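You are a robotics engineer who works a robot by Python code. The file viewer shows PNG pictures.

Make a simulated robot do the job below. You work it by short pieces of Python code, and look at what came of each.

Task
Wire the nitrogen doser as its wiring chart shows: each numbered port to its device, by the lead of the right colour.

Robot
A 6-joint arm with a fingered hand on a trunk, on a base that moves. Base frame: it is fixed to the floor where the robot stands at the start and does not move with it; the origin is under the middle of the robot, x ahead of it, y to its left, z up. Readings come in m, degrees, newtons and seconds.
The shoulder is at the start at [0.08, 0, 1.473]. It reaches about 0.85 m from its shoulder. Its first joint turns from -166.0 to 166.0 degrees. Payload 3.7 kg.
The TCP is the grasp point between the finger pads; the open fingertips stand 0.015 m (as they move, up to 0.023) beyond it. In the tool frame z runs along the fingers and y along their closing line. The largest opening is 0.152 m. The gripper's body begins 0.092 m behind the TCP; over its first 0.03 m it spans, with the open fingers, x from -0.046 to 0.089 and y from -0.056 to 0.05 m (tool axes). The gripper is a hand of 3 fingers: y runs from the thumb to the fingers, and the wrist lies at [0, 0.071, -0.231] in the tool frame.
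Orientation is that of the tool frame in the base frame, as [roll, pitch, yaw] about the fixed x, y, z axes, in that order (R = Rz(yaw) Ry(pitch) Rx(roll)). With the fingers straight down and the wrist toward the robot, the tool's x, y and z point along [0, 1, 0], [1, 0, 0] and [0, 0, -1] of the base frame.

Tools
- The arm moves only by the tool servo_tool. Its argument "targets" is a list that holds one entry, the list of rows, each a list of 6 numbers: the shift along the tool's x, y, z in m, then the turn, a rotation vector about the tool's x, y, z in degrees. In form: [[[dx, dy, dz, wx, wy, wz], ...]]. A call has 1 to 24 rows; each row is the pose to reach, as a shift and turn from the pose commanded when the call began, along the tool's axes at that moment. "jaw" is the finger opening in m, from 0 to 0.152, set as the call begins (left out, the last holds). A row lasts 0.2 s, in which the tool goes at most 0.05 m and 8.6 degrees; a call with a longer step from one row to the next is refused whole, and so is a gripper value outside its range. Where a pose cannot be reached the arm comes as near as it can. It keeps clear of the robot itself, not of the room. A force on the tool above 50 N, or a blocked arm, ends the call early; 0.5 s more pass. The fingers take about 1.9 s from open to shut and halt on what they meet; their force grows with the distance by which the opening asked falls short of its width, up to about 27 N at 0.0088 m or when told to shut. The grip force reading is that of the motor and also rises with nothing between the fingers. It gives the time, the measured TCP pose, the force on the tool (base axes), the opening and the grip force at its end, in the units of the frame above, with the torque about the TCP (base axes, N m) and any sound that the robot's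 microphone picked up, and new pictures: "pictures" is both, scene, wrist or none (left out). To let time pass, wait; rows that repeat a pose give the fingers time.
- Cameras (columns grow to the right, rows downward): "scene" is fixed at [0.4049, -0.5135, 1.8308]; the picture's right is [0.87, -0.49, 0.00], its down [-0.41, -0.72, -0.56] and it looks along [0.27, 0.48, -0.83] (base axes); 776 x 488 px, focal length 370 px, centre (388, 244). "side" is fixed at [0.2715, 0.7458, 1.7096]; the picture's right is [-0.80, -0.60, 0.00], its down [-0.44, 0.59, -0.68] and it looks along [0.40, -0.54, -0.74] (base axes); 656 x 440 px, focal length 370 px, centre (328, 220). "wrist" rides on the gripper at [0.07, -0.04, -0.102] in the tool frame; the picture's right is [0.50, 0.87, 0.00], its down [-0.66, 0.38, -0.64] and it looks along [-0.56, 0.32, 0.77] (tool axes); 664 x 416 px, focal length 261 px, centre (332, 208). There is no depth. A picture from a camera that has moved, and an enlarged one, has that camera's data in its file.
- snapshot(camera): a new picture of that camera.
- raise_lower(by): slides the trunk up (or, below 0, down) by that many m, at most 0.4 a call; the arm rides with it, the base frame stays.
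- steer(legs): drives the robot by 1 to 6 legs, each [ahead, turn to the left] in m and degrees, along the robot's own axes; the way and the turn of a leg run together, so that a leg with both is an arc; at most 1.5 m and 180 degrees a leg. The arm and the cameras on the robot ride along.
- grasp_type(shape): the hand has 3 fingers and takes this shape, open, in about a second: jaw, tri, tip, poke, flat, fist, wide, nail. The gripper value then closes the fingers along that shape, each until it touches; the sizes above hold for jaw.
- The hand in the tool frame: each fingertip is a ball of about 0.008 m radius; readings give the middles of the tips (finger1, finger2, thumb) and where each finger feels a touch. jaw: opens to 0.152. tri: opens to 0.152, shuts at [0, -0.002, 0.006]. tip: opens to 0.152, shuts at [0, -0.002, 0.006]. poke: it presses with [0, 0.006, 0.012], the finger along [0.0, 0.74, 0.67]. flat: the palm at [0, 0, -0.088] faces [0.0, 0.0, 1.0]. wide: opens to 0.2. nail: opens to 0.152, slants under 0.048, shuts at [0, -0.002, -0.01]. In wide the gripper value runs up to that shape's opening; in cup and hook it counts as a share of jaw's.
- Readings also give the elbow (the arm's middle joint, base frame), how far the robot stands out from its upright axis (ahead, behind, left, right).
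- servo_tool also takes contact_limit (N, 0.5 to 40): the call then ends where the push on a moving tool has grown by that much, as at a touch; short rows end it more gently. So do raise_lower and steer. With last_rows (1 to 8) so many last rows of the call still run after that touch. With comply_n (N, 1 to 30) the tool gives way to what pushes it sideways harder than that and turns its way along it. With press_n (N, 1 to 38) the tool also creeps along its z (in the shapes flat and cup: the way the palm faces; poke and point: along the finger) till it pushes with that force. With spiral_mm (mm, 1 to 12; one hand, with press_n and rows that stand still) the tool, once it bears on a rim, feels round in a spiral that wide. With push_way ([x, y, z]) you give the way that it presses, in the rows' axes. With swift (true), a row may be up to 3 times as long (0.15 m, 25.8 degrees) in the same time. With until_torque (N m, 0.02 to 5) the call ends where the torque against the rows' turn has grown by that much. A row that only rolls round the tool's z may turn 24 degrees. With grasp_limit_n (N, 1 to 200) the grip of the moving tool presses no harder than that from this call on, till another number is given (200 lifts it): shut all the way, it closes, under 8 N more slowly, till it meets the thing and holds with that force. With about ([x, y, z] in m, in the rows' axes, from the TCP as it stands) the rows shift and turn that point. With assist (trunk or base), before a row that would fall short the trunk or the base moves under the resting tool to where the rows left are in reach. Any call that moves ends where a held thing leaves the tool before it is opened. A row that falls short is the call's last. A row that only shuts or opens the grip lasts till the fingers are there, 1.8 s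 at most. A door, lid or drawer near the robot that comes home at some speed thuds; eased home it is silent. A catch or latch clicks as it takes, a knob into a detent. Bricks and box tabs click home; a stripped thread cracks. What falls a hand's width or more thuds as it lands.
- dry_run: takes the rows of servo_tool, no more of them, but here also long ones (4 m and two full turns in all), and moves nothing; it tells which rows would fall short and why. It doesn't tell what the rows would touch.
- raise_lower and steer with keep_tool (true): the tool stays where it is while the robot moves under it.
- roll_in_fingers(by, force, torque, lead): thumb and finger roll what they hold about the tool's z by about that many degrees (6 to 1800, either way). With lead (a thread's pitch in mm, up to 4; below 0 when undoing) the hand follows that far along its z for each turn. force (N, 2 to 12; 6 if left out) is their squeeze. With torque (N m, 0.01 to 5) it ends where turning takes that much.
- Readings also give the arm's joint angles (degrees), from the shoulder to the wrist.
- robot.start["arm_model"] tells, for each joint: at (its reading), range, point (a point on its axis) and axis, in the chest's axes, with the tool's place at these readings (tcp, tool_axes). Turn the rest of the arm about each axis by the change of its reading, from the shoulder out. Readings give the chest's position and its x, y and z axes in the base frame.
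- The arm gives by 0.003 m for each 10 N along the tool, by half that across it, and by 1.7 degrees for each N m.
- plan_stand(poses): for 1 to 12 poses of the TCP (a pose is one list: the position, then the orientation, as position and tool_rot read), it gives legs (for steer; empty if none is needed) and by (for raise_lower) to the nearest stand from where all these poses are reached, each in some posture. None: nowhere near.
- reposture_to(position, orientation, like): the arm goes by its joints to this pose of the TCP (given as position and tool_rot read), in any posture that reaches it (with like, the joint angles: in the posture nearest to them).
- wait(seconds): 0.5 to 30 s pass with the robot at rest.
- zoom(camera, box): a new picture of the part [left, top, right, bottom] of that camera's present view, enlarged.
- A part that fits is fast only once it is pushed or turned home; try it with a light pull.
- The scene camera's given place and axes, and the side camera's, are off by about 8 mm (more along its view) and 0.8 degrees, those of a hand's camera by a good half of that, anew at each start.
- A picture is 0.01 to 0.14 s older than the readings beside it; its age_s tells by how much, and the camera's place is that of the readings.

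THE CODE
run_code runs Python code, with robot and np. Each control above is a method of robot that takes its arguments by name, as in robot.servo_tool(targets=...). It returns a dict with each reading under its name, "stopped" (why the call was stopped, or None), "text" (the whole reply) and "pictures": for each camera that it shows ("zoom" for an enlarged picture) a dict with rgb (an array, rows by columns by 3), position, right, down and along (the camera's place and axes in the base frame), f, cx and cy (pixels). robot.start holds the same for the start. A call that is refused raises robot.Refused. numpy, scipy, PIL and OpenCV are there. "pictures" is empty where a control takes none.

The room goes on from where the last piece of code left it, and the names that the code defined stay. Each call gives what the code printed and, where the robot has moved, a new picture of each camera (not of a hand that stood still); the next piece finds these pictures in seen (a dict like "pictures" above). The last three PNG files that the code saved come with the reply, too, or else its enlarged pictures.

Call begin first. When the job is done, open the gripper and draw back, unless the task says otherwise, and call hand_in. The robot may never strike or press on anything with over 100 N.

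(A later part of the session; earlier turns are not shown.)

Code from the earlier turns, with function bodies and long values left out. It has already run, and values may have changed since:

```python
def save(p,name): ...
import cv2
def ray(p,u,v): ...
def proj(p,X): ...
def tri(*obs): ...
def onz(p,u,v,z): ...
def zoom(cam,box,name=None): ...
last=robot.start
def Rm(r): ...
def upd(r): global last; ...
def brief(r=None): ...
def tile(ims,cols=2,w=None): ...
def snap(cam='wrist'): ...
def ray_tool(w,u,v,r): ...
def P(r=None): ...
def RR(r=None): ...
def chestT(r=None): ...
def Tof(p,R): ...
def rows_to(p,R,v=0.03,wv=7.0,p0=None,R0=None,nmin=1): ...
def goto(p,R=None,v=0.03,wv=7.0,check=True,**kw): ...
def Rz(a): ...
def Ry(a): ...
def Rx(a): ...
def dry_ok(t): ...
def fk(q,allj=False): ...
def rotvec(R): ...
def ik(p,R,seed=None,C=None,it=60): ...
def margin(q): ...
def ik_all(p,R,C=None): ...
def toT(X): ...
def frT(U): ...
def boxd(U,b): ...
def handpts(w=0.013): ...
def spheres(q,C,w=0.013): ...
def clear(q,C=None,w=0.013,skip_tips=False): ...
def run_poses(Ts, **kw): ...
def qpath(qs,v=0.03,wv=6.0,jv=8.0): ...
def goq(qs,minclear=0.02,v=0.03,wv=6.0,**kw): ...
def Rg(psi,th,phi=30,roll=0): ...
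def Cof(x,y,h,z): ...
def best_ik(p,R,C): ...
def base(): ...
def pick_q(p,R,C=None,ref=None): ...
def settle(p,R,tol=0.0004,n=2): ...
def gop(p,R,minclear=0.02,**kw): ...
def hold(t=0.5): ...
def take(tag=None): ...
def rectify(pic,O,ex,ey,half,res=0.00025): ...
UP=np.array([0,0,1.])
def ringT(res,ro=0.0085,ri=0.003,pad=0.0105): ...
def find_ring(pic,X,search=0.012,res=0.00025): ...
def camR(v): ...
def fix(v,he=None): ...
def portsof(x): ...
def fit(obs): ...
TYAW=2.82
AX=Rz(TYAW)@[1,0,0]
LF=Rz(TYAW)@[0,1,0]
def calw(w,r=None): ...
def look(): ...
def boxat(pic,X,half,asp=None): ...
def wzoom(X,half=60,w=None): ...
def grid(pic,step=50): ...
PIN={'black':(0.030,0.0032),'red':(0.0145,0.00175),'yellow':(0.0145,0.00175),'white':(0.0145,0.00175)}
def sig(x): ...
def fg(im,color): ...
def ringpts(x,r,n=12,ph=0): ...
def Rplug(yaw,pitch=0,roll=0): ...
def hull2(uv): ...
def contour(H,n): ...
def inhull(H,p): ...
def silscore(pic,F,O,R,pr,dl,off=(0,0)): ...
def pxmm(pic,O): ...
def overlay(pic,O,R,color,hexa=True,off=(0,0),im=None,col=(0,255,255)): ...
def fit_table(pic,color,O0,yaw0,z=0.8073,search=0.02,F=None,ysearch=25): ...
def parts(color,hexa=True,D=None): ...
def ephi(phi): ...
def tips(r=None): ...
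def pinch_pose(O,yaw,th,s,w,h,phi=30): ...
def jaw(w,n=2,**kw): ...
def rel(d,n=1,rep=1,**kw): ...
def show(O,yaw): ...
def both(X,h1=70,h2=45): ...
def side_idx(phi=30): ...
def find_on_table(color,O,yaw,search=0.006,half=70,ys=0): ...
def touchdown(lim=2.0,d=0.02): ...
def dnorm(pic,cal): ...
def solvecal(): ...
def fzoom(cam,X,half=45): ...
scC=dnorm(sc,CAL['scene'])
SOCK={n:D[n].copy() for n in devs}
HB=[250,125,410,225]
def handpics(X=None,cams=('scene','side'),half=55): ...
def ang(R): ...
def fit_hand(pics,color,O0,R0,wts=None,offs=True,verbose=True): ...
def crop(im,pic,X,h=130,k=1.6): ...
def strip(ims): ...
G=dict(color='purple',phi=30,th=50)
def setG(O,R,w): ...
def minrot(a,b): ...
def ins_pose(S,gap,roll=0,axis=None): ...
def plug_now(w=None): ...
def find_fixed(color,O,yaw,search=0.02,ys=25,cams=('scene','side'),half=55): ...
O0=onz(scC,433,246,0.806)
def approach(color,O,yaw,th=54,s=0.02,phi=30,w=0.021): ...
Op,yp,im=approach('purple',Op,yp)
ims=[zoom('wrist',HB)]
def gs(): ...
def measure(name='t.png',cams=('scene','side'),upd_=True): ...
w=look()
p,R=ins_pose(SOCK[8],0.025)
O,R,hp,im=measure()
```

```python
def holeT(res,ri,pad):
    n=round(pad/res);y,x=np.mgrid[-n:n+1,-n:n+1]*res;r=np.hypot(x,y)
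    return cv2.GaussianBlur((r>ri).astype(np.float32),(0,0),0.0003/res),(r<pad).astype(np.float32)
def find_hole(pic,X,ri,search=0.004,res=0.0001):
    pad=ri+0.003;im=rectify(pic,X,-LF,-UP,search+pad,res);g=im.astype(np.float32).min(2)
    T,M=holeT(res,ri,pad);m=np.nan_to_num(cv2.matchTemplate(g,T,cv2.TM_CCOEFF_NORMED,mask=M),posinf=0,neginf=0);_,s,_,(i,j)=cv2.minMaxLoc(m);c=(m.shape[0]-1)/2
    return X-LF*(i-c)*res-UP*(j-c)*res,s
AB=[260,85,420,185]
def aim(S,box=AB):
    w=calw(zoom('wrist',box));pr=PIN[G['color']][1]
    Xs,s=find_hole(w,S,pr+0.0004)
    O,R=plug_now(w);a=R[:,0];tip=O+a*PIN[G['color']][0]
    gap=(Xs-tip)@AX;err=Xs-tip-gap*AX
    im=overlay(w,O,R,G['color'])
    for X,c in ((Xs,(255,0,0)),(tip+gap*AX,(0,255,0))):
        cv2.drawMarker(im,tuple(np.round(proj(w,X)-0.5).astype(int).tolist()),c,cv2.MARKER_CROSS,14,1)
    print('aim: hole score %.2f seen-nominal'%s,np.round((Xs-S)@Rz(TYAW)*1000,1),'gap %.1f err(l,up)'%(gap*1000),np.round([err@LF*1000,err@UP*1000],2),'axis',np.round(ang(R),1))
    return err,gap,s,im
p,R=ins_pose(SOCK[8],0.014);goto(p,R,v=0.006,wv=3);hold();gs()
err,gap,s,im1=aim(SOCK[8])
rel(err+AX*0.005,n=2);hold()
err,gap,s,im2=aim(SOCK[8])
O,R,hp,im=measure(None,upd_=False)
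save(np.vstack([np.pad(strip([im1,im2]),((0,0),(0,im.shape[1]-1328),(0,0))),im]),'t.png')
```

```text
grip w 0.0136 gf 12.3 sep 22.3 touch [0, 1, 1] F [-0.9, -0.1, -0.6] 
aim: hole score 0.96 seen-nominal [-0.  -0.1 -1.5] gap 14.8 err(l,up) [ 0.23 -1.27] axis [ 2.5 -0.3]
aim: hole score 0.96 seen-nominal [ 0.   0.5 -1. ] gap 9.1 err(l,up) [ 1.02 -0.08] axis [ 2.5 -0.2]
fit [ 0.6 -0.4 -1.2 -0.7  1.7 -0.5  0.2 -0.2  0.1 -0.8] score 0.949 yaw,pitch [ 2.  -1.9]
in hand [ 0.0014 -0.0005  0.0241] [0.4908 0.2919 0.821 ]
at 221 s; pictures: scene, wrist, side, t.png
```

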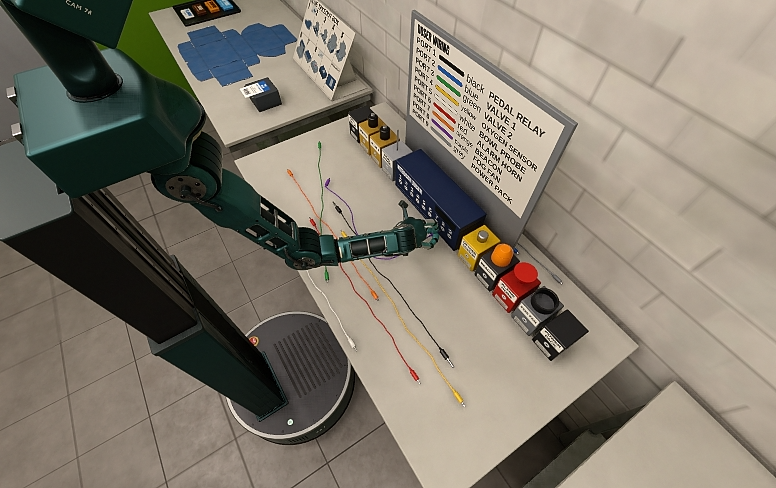

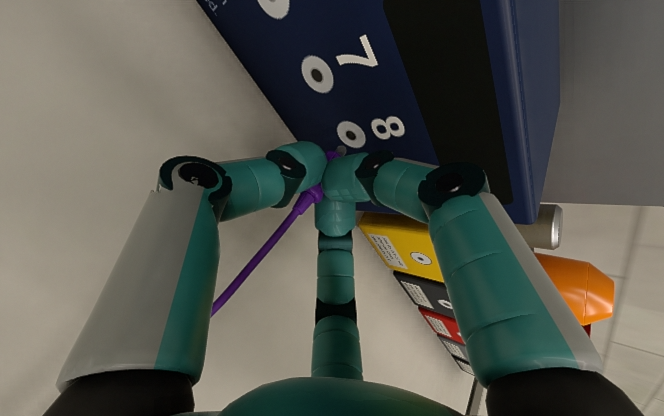

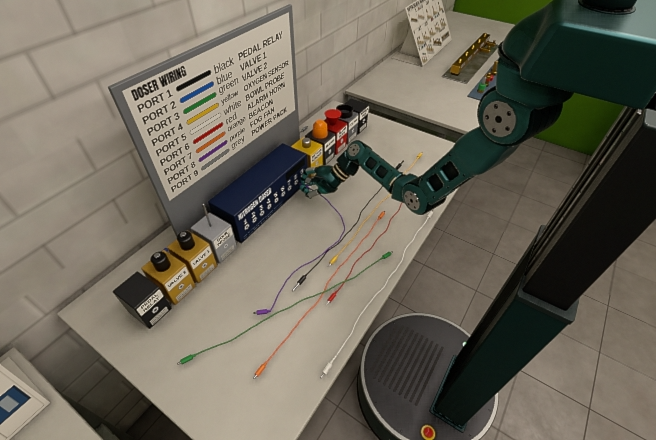

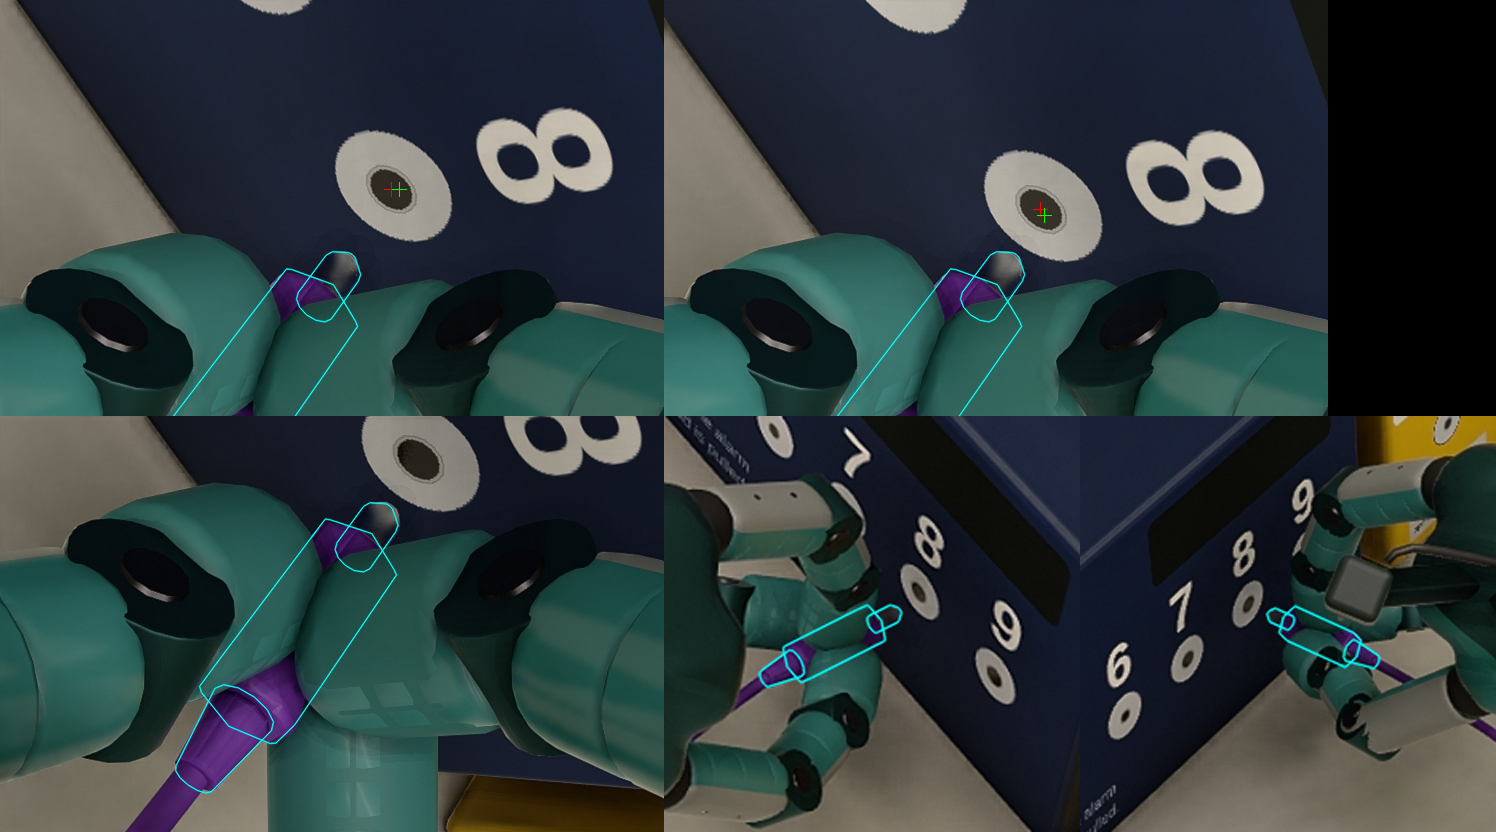

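```python
def depth(S):
    O,R=plug_now();return -((S-O)@AX)   # 0 when the body's front is on the face
def pushlog(S,d,lim,step=0.001):
    r=rel(AX*d,n=max(1,int(np.ceil(abs(d)/step))),rep=1,contact_limit=lim)
    ex={k:v for k,v in r.items() if 'sound' in k or 'hear' in k}
    print('front-to-face %.1f'%(-depth(S)*1000),'F(a,l,u)',np.round(np.array(r['contact_force'])@Rz(TYAW),1),'w',r['gripper_width'],r['gripper_force'],ex,(r['stopped'] or '')[:60])
    return r
S=SOCK[8]
rel(LF*0.001+UP*0.0005+AX*0.005,n=3);hold()
ims=[zoom('wrist',HB)]
r=pushlog(S,0.008,3);ims.append(zoom('wrist',HB))
print(r['text'])
save(tile(ims),'t.png')
```

```text
front-to-face 7.3 F(a,l,u) [-0.1  0.7  0.1] w 0.0121 12.6 {} stopped in row 9: the force on the tool changed by as much a
t: 224.5
position: [0.9111, 0.0298, 0.8634]
tool_rot: [144.2, -44.9, 48.3]
contact_force: [-0.1, 0.7, 0.1]
moment: [0.0, -0.02, 0.01]
gripper_width: 0.0121
gripper_force: 12.6
shape: tri
fingertips: [[0.0017, 0.0007, -0.0001], [-0.0103, 0.0062, 0.0039], [0.0002, -0.0134, 0.0053]]
touch: [-, [-0.0091, 0.0006, 0.0047], [-0.0034, -0.0093, 0.0065]]
joint angles: [20.7, 20.6, 0.0, 68.3, 43.8, -76.3, 16.7]
elbow: [0.4952, 0.0397, 1.0624]
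joints allow a turn about the tool's z of: [130.0, -200.0]
trunk travel left (down, up): [-0.732, 0.108]
robot x, y, heading: [0.27, 0.0776, 3.2]
stands out: [0.651, 0.268, 0.304, 0.304]
chest position: [0.2712, 0.0776, 1.3711]
chest axes: [[0.9983, 0.0578, 0.0001], [-0.0578, 0.9983, 0.0], [-0.0001, 0.0, 1.0]]
stopped in row 9: the force on the tool changed by as much as was asked; the commanded pose now lies on the row's line, as far along as the tool got
at 225 s; pictures: scene, wrist, side, t.png
```

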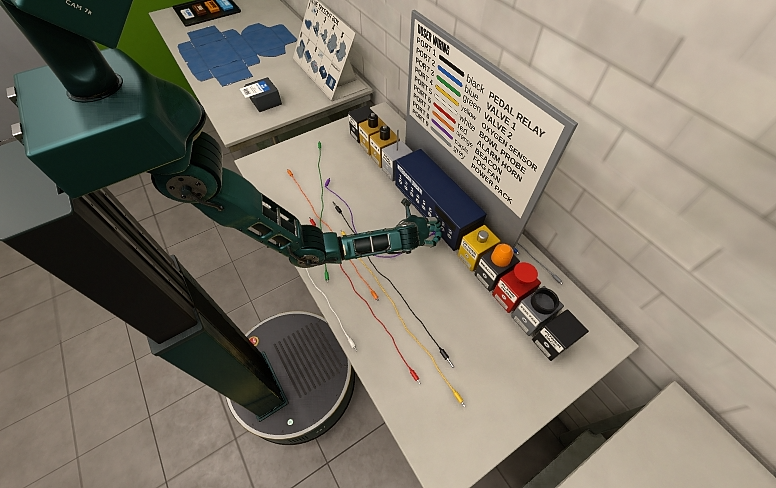

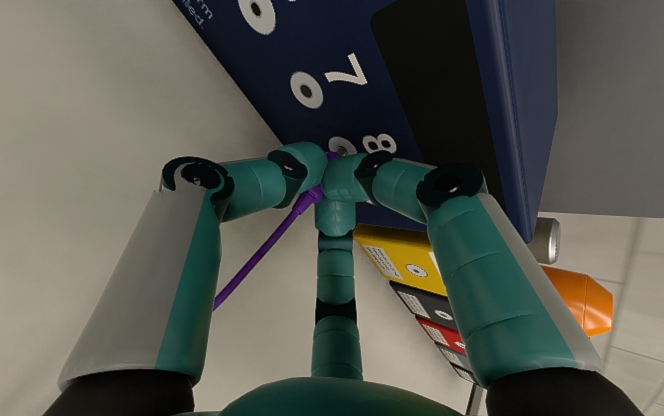

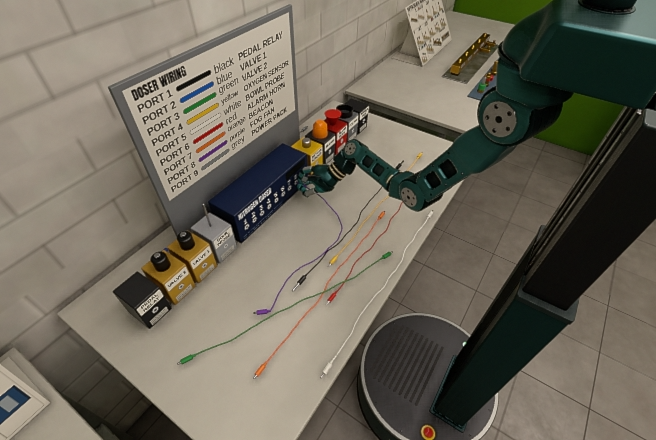

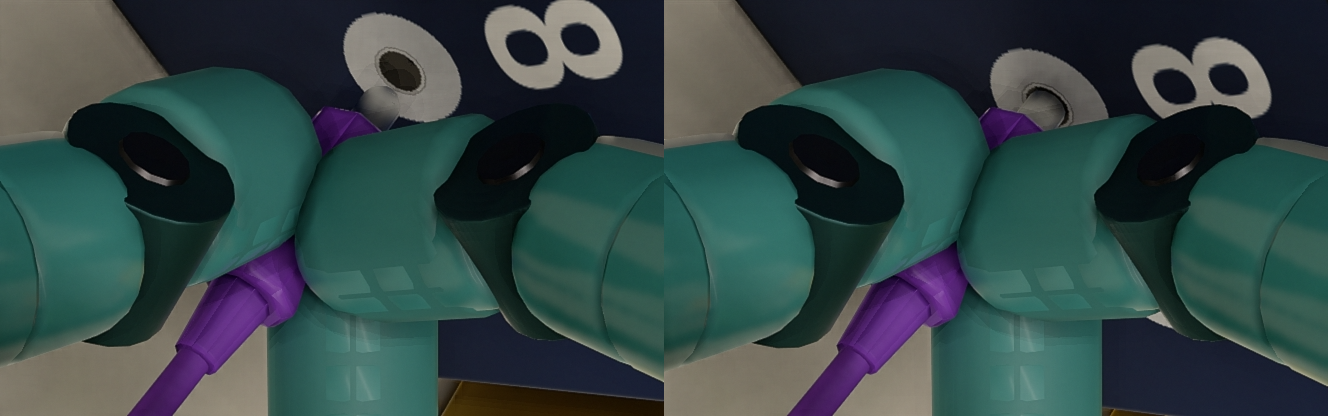

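```python
ims=[]
for k in range(4):
    r=pushlog(S,0.002,8,step=0.0005);hold();print('   ',last['contact_force'],last.get('touch'));ims.append(zoom('wrist',HB))
    if 'sound' in r['text'] or 'click' in r['text']: print(r['text'])
    if r['stopped']: break
save(tile(ims),'t.png')
```

```text
front-to-face 6.9 F(a,l,u) [-2.5  0.1  1. ] w 0.0121 11.7 {} 
    [-4.6, -1.1, 0.0] [[-0.0019, 0.0003, 0.0055], [-0.0077, 0.0012, 0.0057], [-0.0032, -0.0077, 0.006]]
front-to-face 6.4 F(a,l,u) [-6.  -0.8  1.5] w 0.0121 12.0 {} 
    [-4.5, -0.6, 0.5] [None, [-0.0084, 0.0013, 0.0056], [-0.0035, -0.0097, 0.0065]]
front-to-face 6.3 F(a,l,u) [-6.3 -0.1  1.1] w 0.0121 11.9 {} 
    [-7.0, -0.8, 0.8] [None, [-0.0084, 0.0009, 0.0058], [-0.0038, -0.0076, 0.0063]]
front-to-face 4.0 F(a,l,u) [-8.   0.8  0.5] w 0.0122 12.1 {} 
    [-6.6, -0.5, 1.1] [None, [-0.0073, 0.001, 0.0059], [-0.003, -0.0073, 0.006]]
at 232 s; pictures: scene, wrist, side, t.png
```

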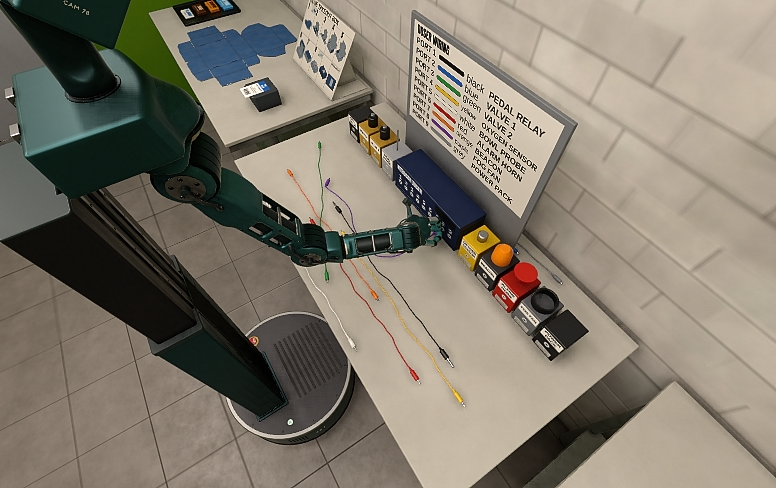

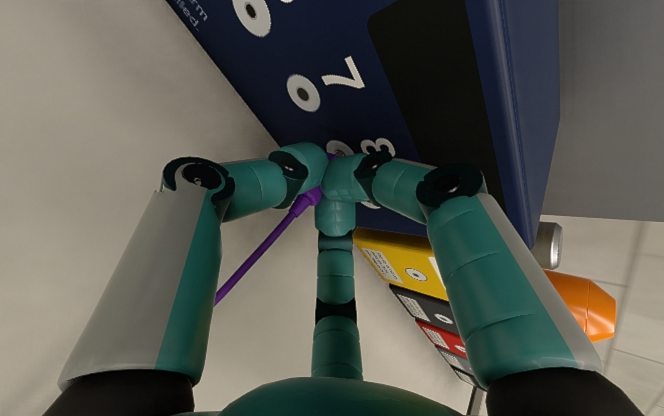

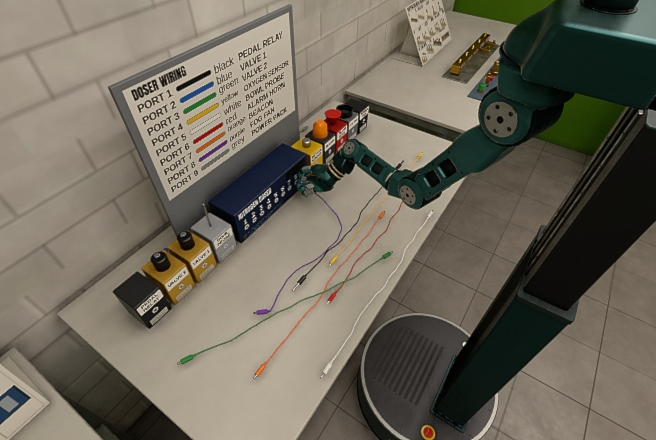

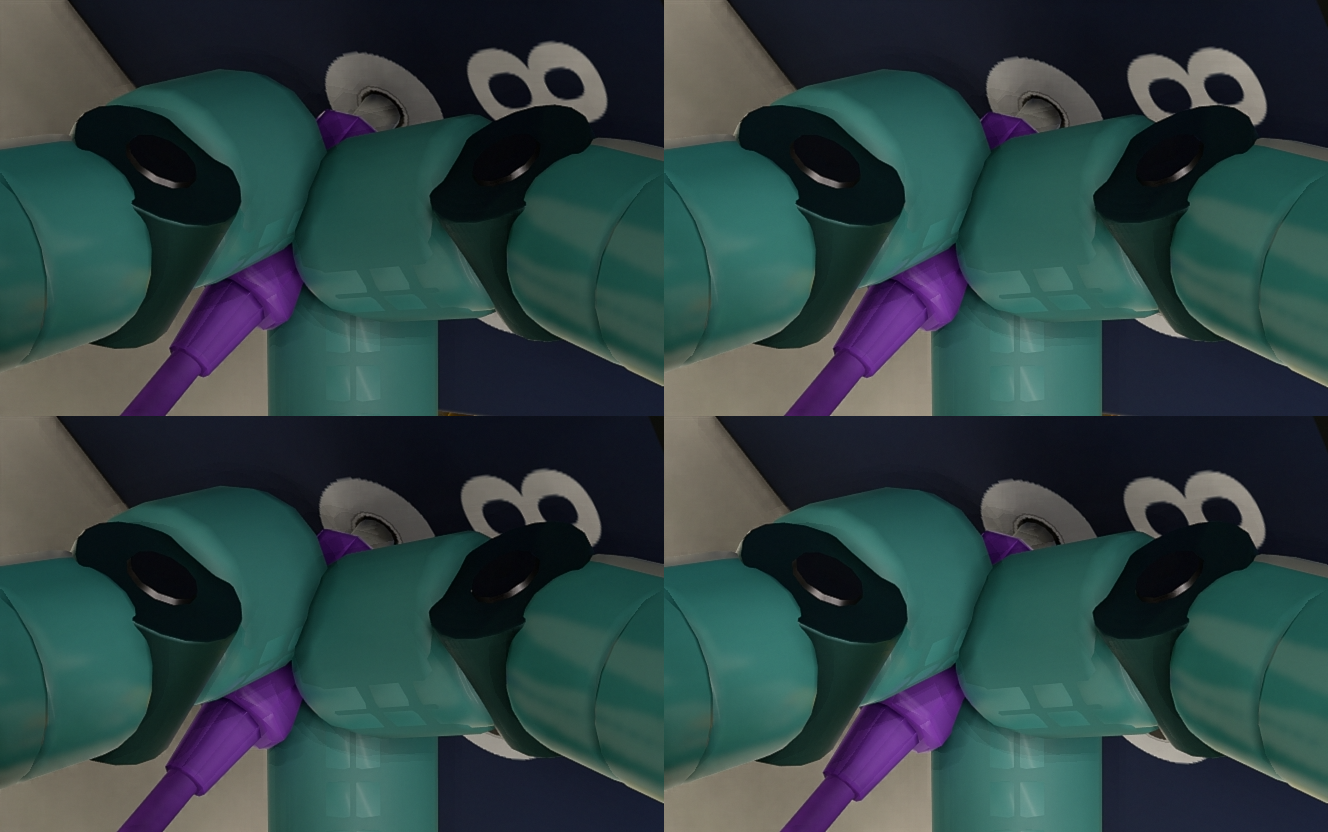

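```python
r=rel(-AX*0.002,n=4);hold(1);print(last['contact_force'],last.get('mean force'));gs()
O,R,hp,im=measure(None)
tip=O+R[:,0]*0.0095
print('tip rel socket',(tip-S)@Rz(TYAW)*1000)
z=calw(zoom('wrist',[315,128,365,160]))
a=fzoom('side',S,20);b=fzoom('scene',S,20)
save(im,'t.png');save(tile([z,a,b]),'t2.png')
```

```text
[-6.4, -1.4, 0.2] [-5.83, -0.73, 0.37]
grip w 0.0113 gf 11.4 sep 19.6 touch [0, 1, 1] F [-6.4, -1.4, 0.2] 
fit [-0.6 -0.9 -1.8  3.2 -1.   0.1 -0.1 -0.4 -0.1  0.1] score 0.84 yaw,pitch [2.5 0.5]
in hand [-0.0006 -0.0007  0.0247] [0.5032 0.2986 0.811 ]
tip rel socket [ 4.544  -0.1517 -1.2464]
at 234 s; pictures: scene, wrist, side, t.png, t2.png
```

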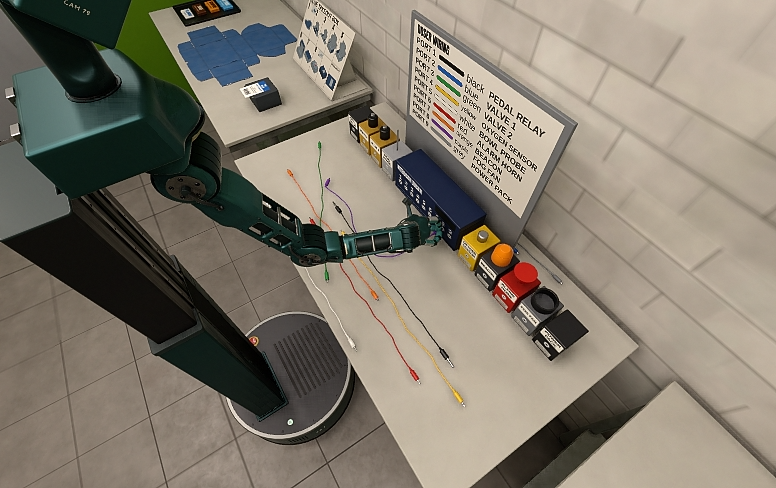

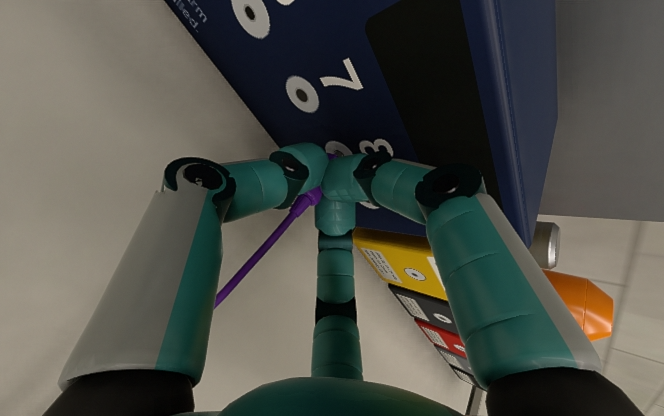

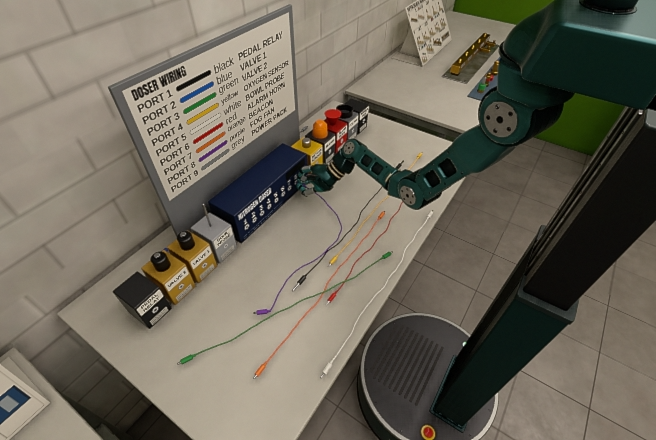

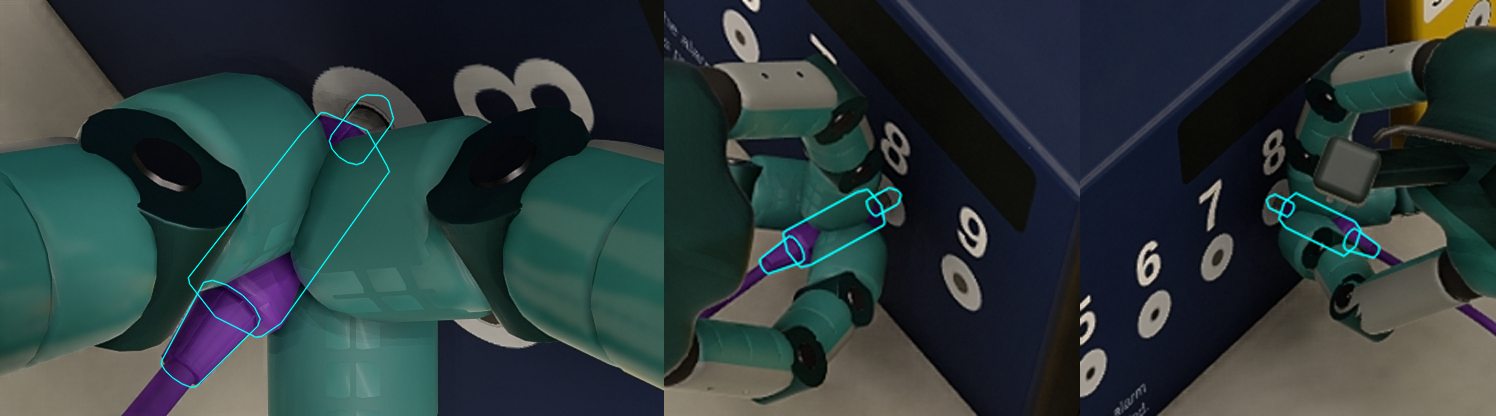

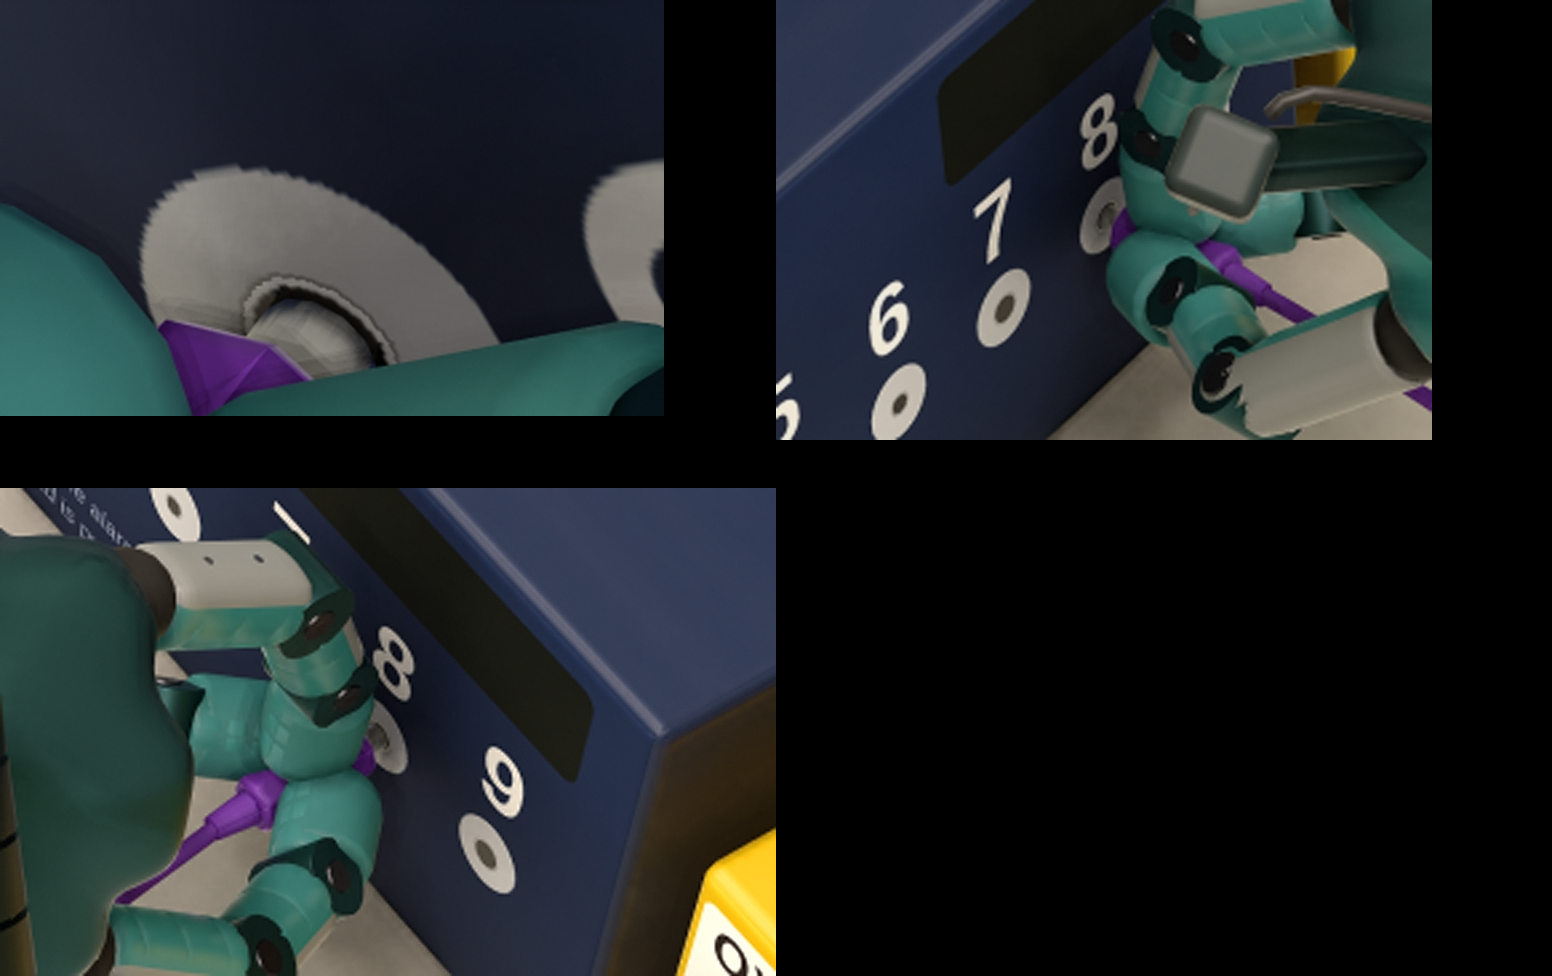

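```python
def Fm(t=1.0):
    r=hold(t);return np.array(r.get('mean force',r['contact_force']))@Rz(TYAW)
print(hold(1)['text'])
for k in range(4):
    rel(-AX*0.001,n=2);F=Fm();print(F,depth(S));gs()
    if F[0]>-2: break
save(zoom('wrist',HB),'t.png')
```

```text
t: 235.1
position: [0.9138, 0.0278, 0.8639]
tool_rot: [144.6, -44.9, 48.0]
contact_force: [-5.5, -1.1, 0.6]
mean force: [-5.64, -0.95, 0.62]
moment: [-0.03, 0.05, -0.01]
gripper_width: 0.0113
gripper_force: 12.2
shape: tri
fingertips: [[0.0005, 0.001, -0.0002], [-0.0099, 0.0051, 0.0054], [-0.0003, -0.012, 0.0051]]
touch: [-, [-0.0084, 0.0012, 0.0072], [-0.0032, -0.0082, 0.0063]]
joint angles: [20.4, 21.6, 0.0, 66.9, 43.7, -76.0, 16.8]
elbow: [0.5013, 0.0351, 1.0672]
trunk travel left (down, up): [-0.732, 0.108]
robot x, y, heading: [0.27, 0.0776, 3.2]
stands out: [0.655, 0.268, 0.304, 0.304]
chest position: [0.2694, 0.0795, 1.3711]
chest axes: [[0.9983, 0.0577, 0.001], [-0.0577, 0.9983, 0.0001], [-0.001, -0.0002, 1.0]]
[-4.8181  0.1572  0.4   ] -0.005400928923154028
grip w 0.0113 gf 11.5 sep 19.6 touch [0, 1, 1] F [-5.3, -1.2, 0.4] 
[-2.2835 -0.8287  0.68  ] -0.005832501777906967
grip w 0.0111 gf 12.1 sep 19.6 touch [0, 1, 1] F [-2.3, -1.5, -0.5] 
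[-1.2279 -0.1297  0.02  ] -0.005903224159895489
grip w 0.0101 gf 7.8 sep 21.8 touch [0, 1, 1] F [-1.0, -0.6, 0.1]
at 241 s; pictures: scene, wrist, side, t.png
```

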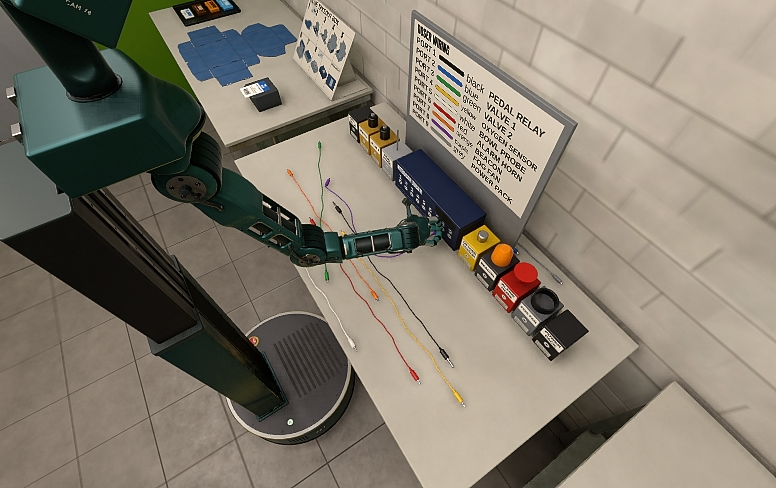

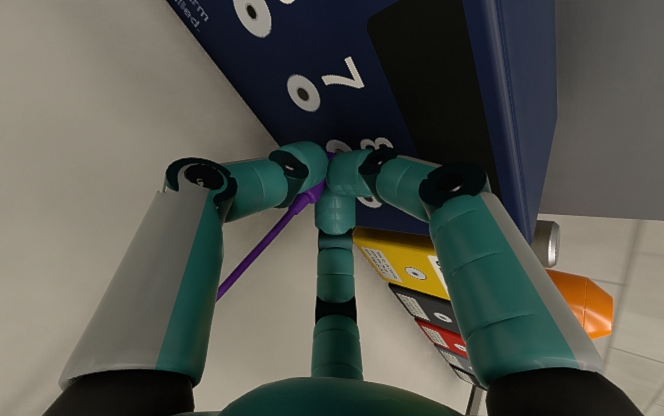

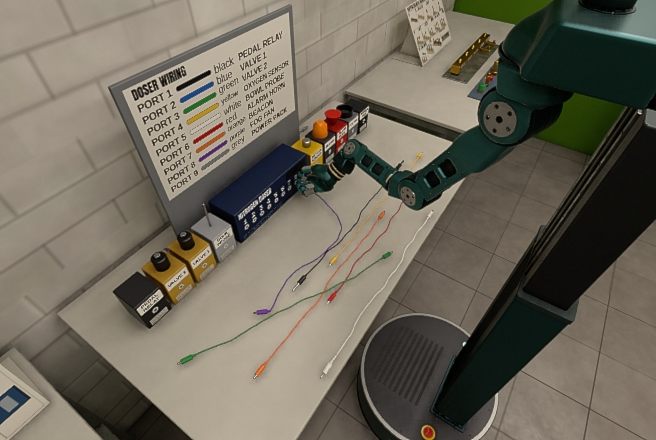

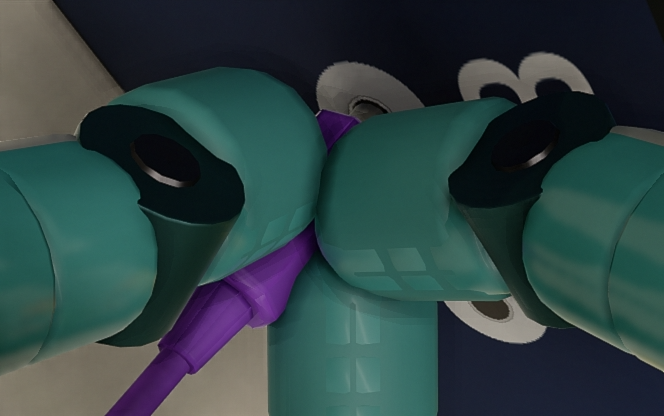

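```python
jaw(0.026,4,grasp_limit_n=200);hold(1);show(S,TYAW)
def measure_in(color,S,out=0.005,name=None):
    O0=S-AX*out;hp=handpics(O0);O,R,ims=fit_hand(hp,color,O0,Rplug(TYAW))
    print('front rel socket',np.round((O-S)@Rz(TYAW)*1000,1))
    im=strip([ims[0]]+[crop(i,p,O) for i,p in zip(ims[1:],hp[1:])])
    if name: save(im,name)
    return O,R,im
O,R,im=measure_in('purple',S,0.005,'t.png')
```

```text
w 0.0266 gf 0.1 F [-1.6, 0.2, -0.3] touch [[0.0217, 0.013, 0.012], None, None]
[[-8.6, 0.3, 26.1], [-27.1, -19.8, -0.5], [-26.8, 18.0, 0.3]]
fit [-0.1  0.4 -1.5  9.7 -5.8  0.1  0.1 -0.9  0.1 -1.3] score 1.777 yaw,pitch [2.4 5.8]
front rel socket [-5.1  0.4 -1.5]
at 244 s; pictures: scene, wrist, side, t.png
```

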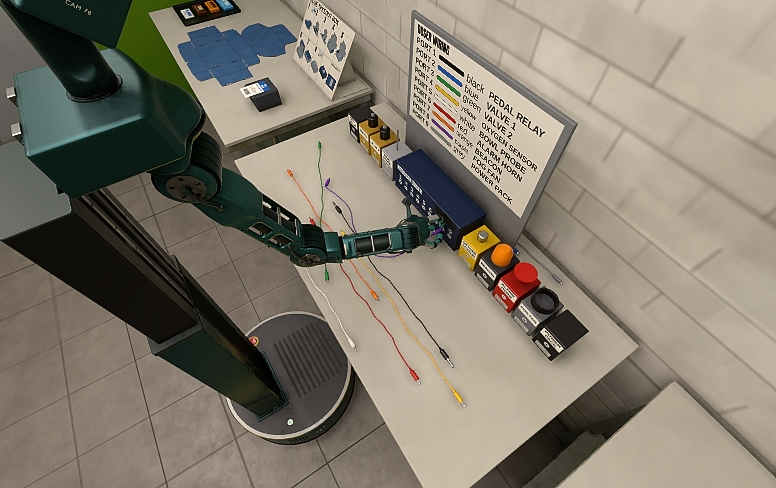

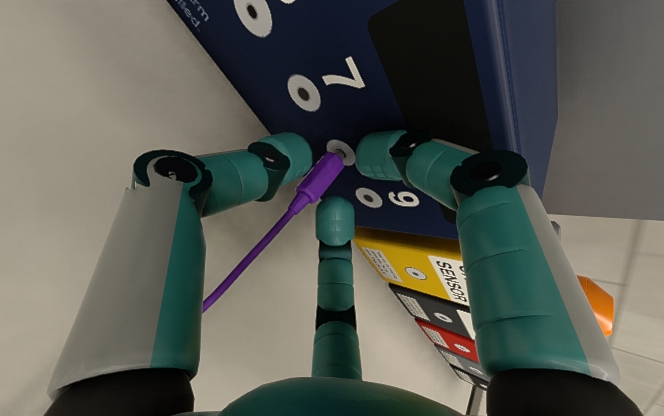

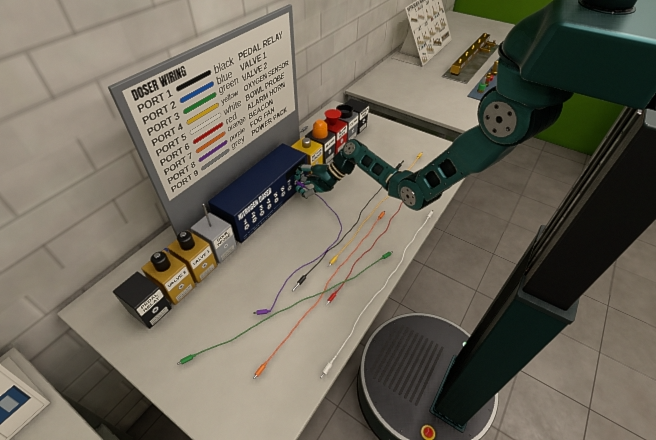

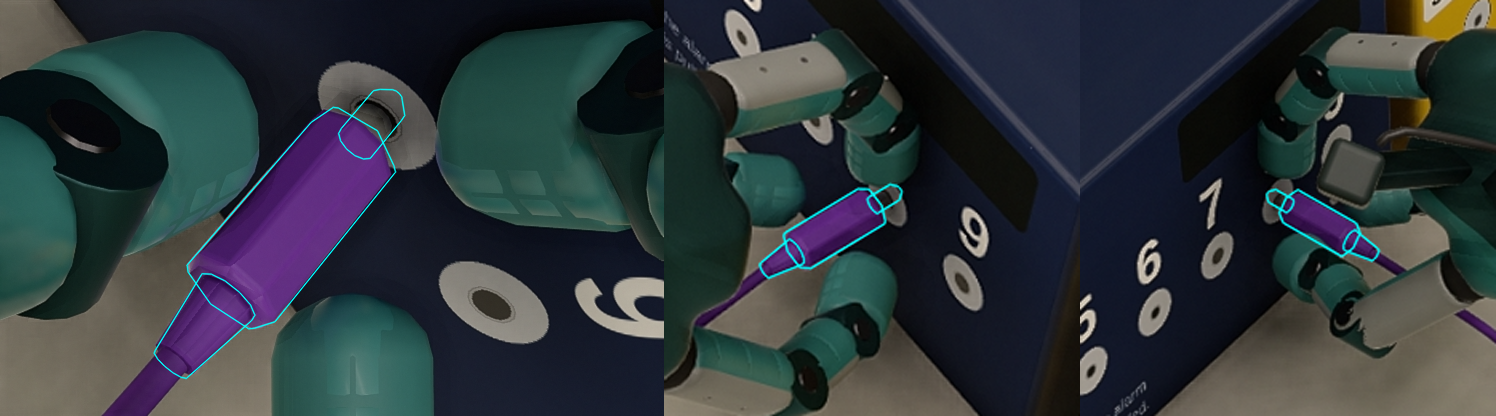

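```python
def centre_pose(X,th,phi=30,roll=0):
    R=Rg(TYAW,th,phi,roll);return X-R@np.array([0,0,0.006]),R
rel(-AX*0.006,n=2)
Xc=O-R[:,0]*0.022
p,Rr=centre_pose(Xc,78);q=pick_q(p,Rr);print(q,clear(q,w=0.026))
goto(p,Rr,v=0.004,wv=3);hold();show(S,TYAW)
O,R,im=measure_in('purple',S,0.005,'t.png')
```

```text
[ 23.5243  16.3646   0.      53.3376  68.8671 -56.6295 -22.6649] (0.0146, 'doser', 0)
w 0.027 gf 0.0 F [0.9, 0.0, 0.4] touch None
[[-23.4, -0.4, 16.7], [-30.1, -19.2, -15.2], [-30.2, 18.7, -14.1]]
fit [ 0.1  0.3 -1.1 10.4 -4.  -0.6  0.   0.2  0.1 -0.1] score 1.609 yaw,pitch [1.9 3.9]
front rel socket [-4.9  0.3 -1.1]
at 248 s; pictures: scene, wrist, side, t.png
```

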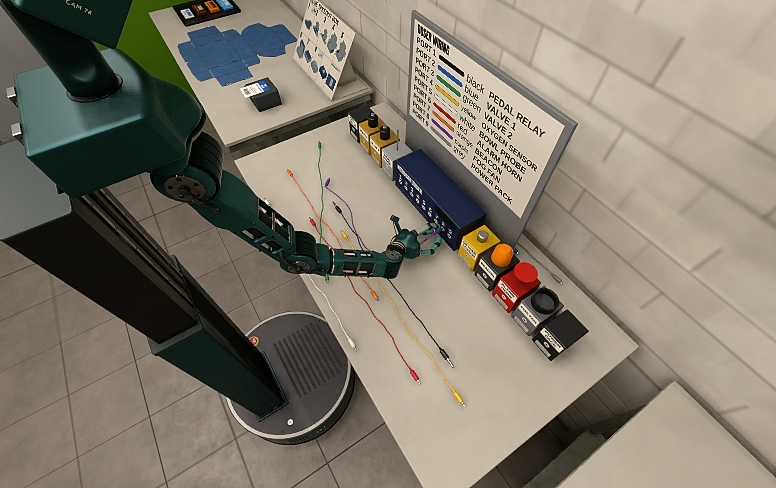

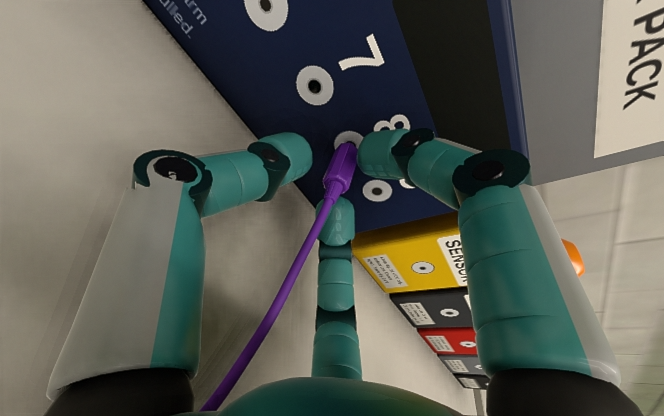

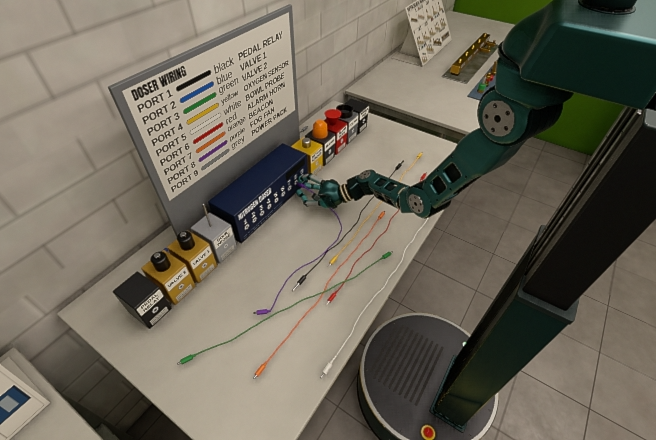

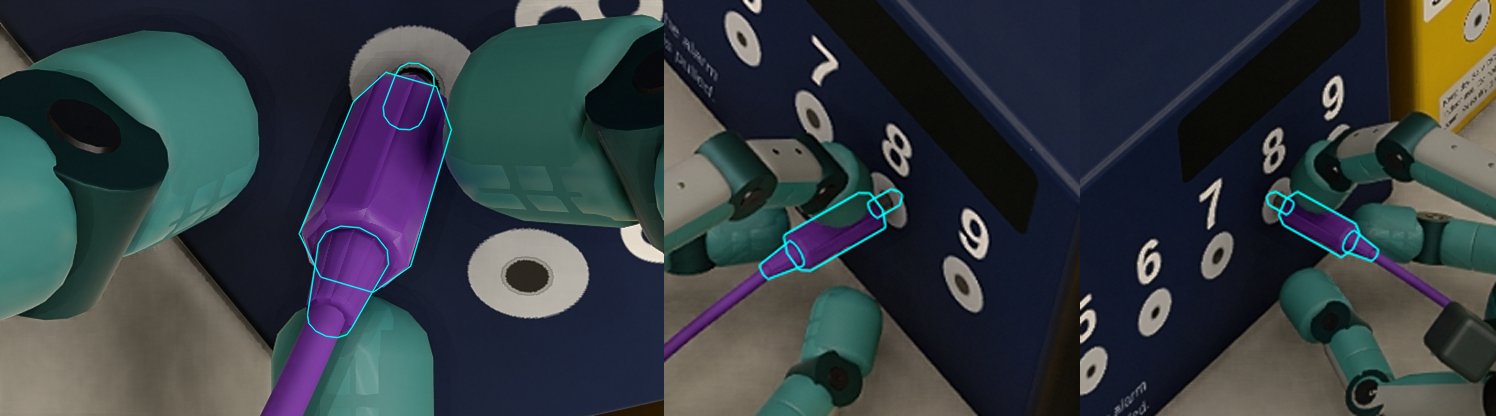

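```python
rel(UP*0.002+AX*0.001,n=2,jaw=0.017,rep=2);hold();show(S,TYAW)
jaw(0.0,4,grasp_limit_n=22);hold();show(S,TYAW);print(Fm())
def cen(S): return (tips().mean(0)-S)@Rz(TYAW)*1000
def sounds(r): return [l for l in r['text'].split('\n') if any(k in l.lower() for k in ('sound','click','heard','thud','micro'))]
rel(UP*0.0015,n=2);print(Fm(),cen(S))
ims=[zoom('wrist',HB)]
for k in range(5):
    r=rel(AX*0.002,n=3,contact_limit=10);snd=sounds(r);F=Fm(0.6);print('F',F,'cen',cen(S),last['gripper_width'],last['gripper_force'],snd,sounds(last),r['stopped']);ims.append(zoom('wrist',HB))
    if F[0]<-13 or snd: break
save(tile(ims,3),'t.png')
```

```text
w 0.016 gf 0.0 F [0.3, 0.0, 0.0] touch None
[[-22.7, 1.0, 13.7], [-29.3, -14.8, -10.7], [-28.8, 16.3, -10.0]]
w 0.0066 gf 15.3 F [0.8, -0.7, 1.1] touch [[0.0057, 0.0043, 0.0084], [-0.006, 0.0026, 0.0056], [-0.0012, -0.0061, 0.006]]
[[-23.3, -0.2, 9.5], [-26.7, -9.1, -8.0], [-26.7, 10.0, -7.1]]
[0.9782 0.142  2.    ]
[ 0.2053 -0.1002  0.26  ] [-27.1291  -0.5958  -1.2202]
F [-3.3713  0.0559  0.6   ] cen [-24.8739   1.0057  -0.6437] 0.0073 22.0 [] [] None
F [-7.7044  0.7099  1.33  ] cen [-24.5743   0.9909  -0.8437] 0.0074 21.7 [] [] None
F [-9.752  -0.4107  2.03  ] cen [-24.7221   0.0189  -1.1464] 0.0074 22.2 [] [] None
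F [-11.486   -0.2452   1.89  ] cen [-23.6071   0.3399   0.0453] 0.0074 21.7 [] [] None
F [-8.4033 -0.2669  1.07  ] cen [-21.302    1.6902  -0.9975] 0.0077 22.0 ['heard: snap'] [] None
at 263 s; pictures: scene, wrist, side, t.png
```

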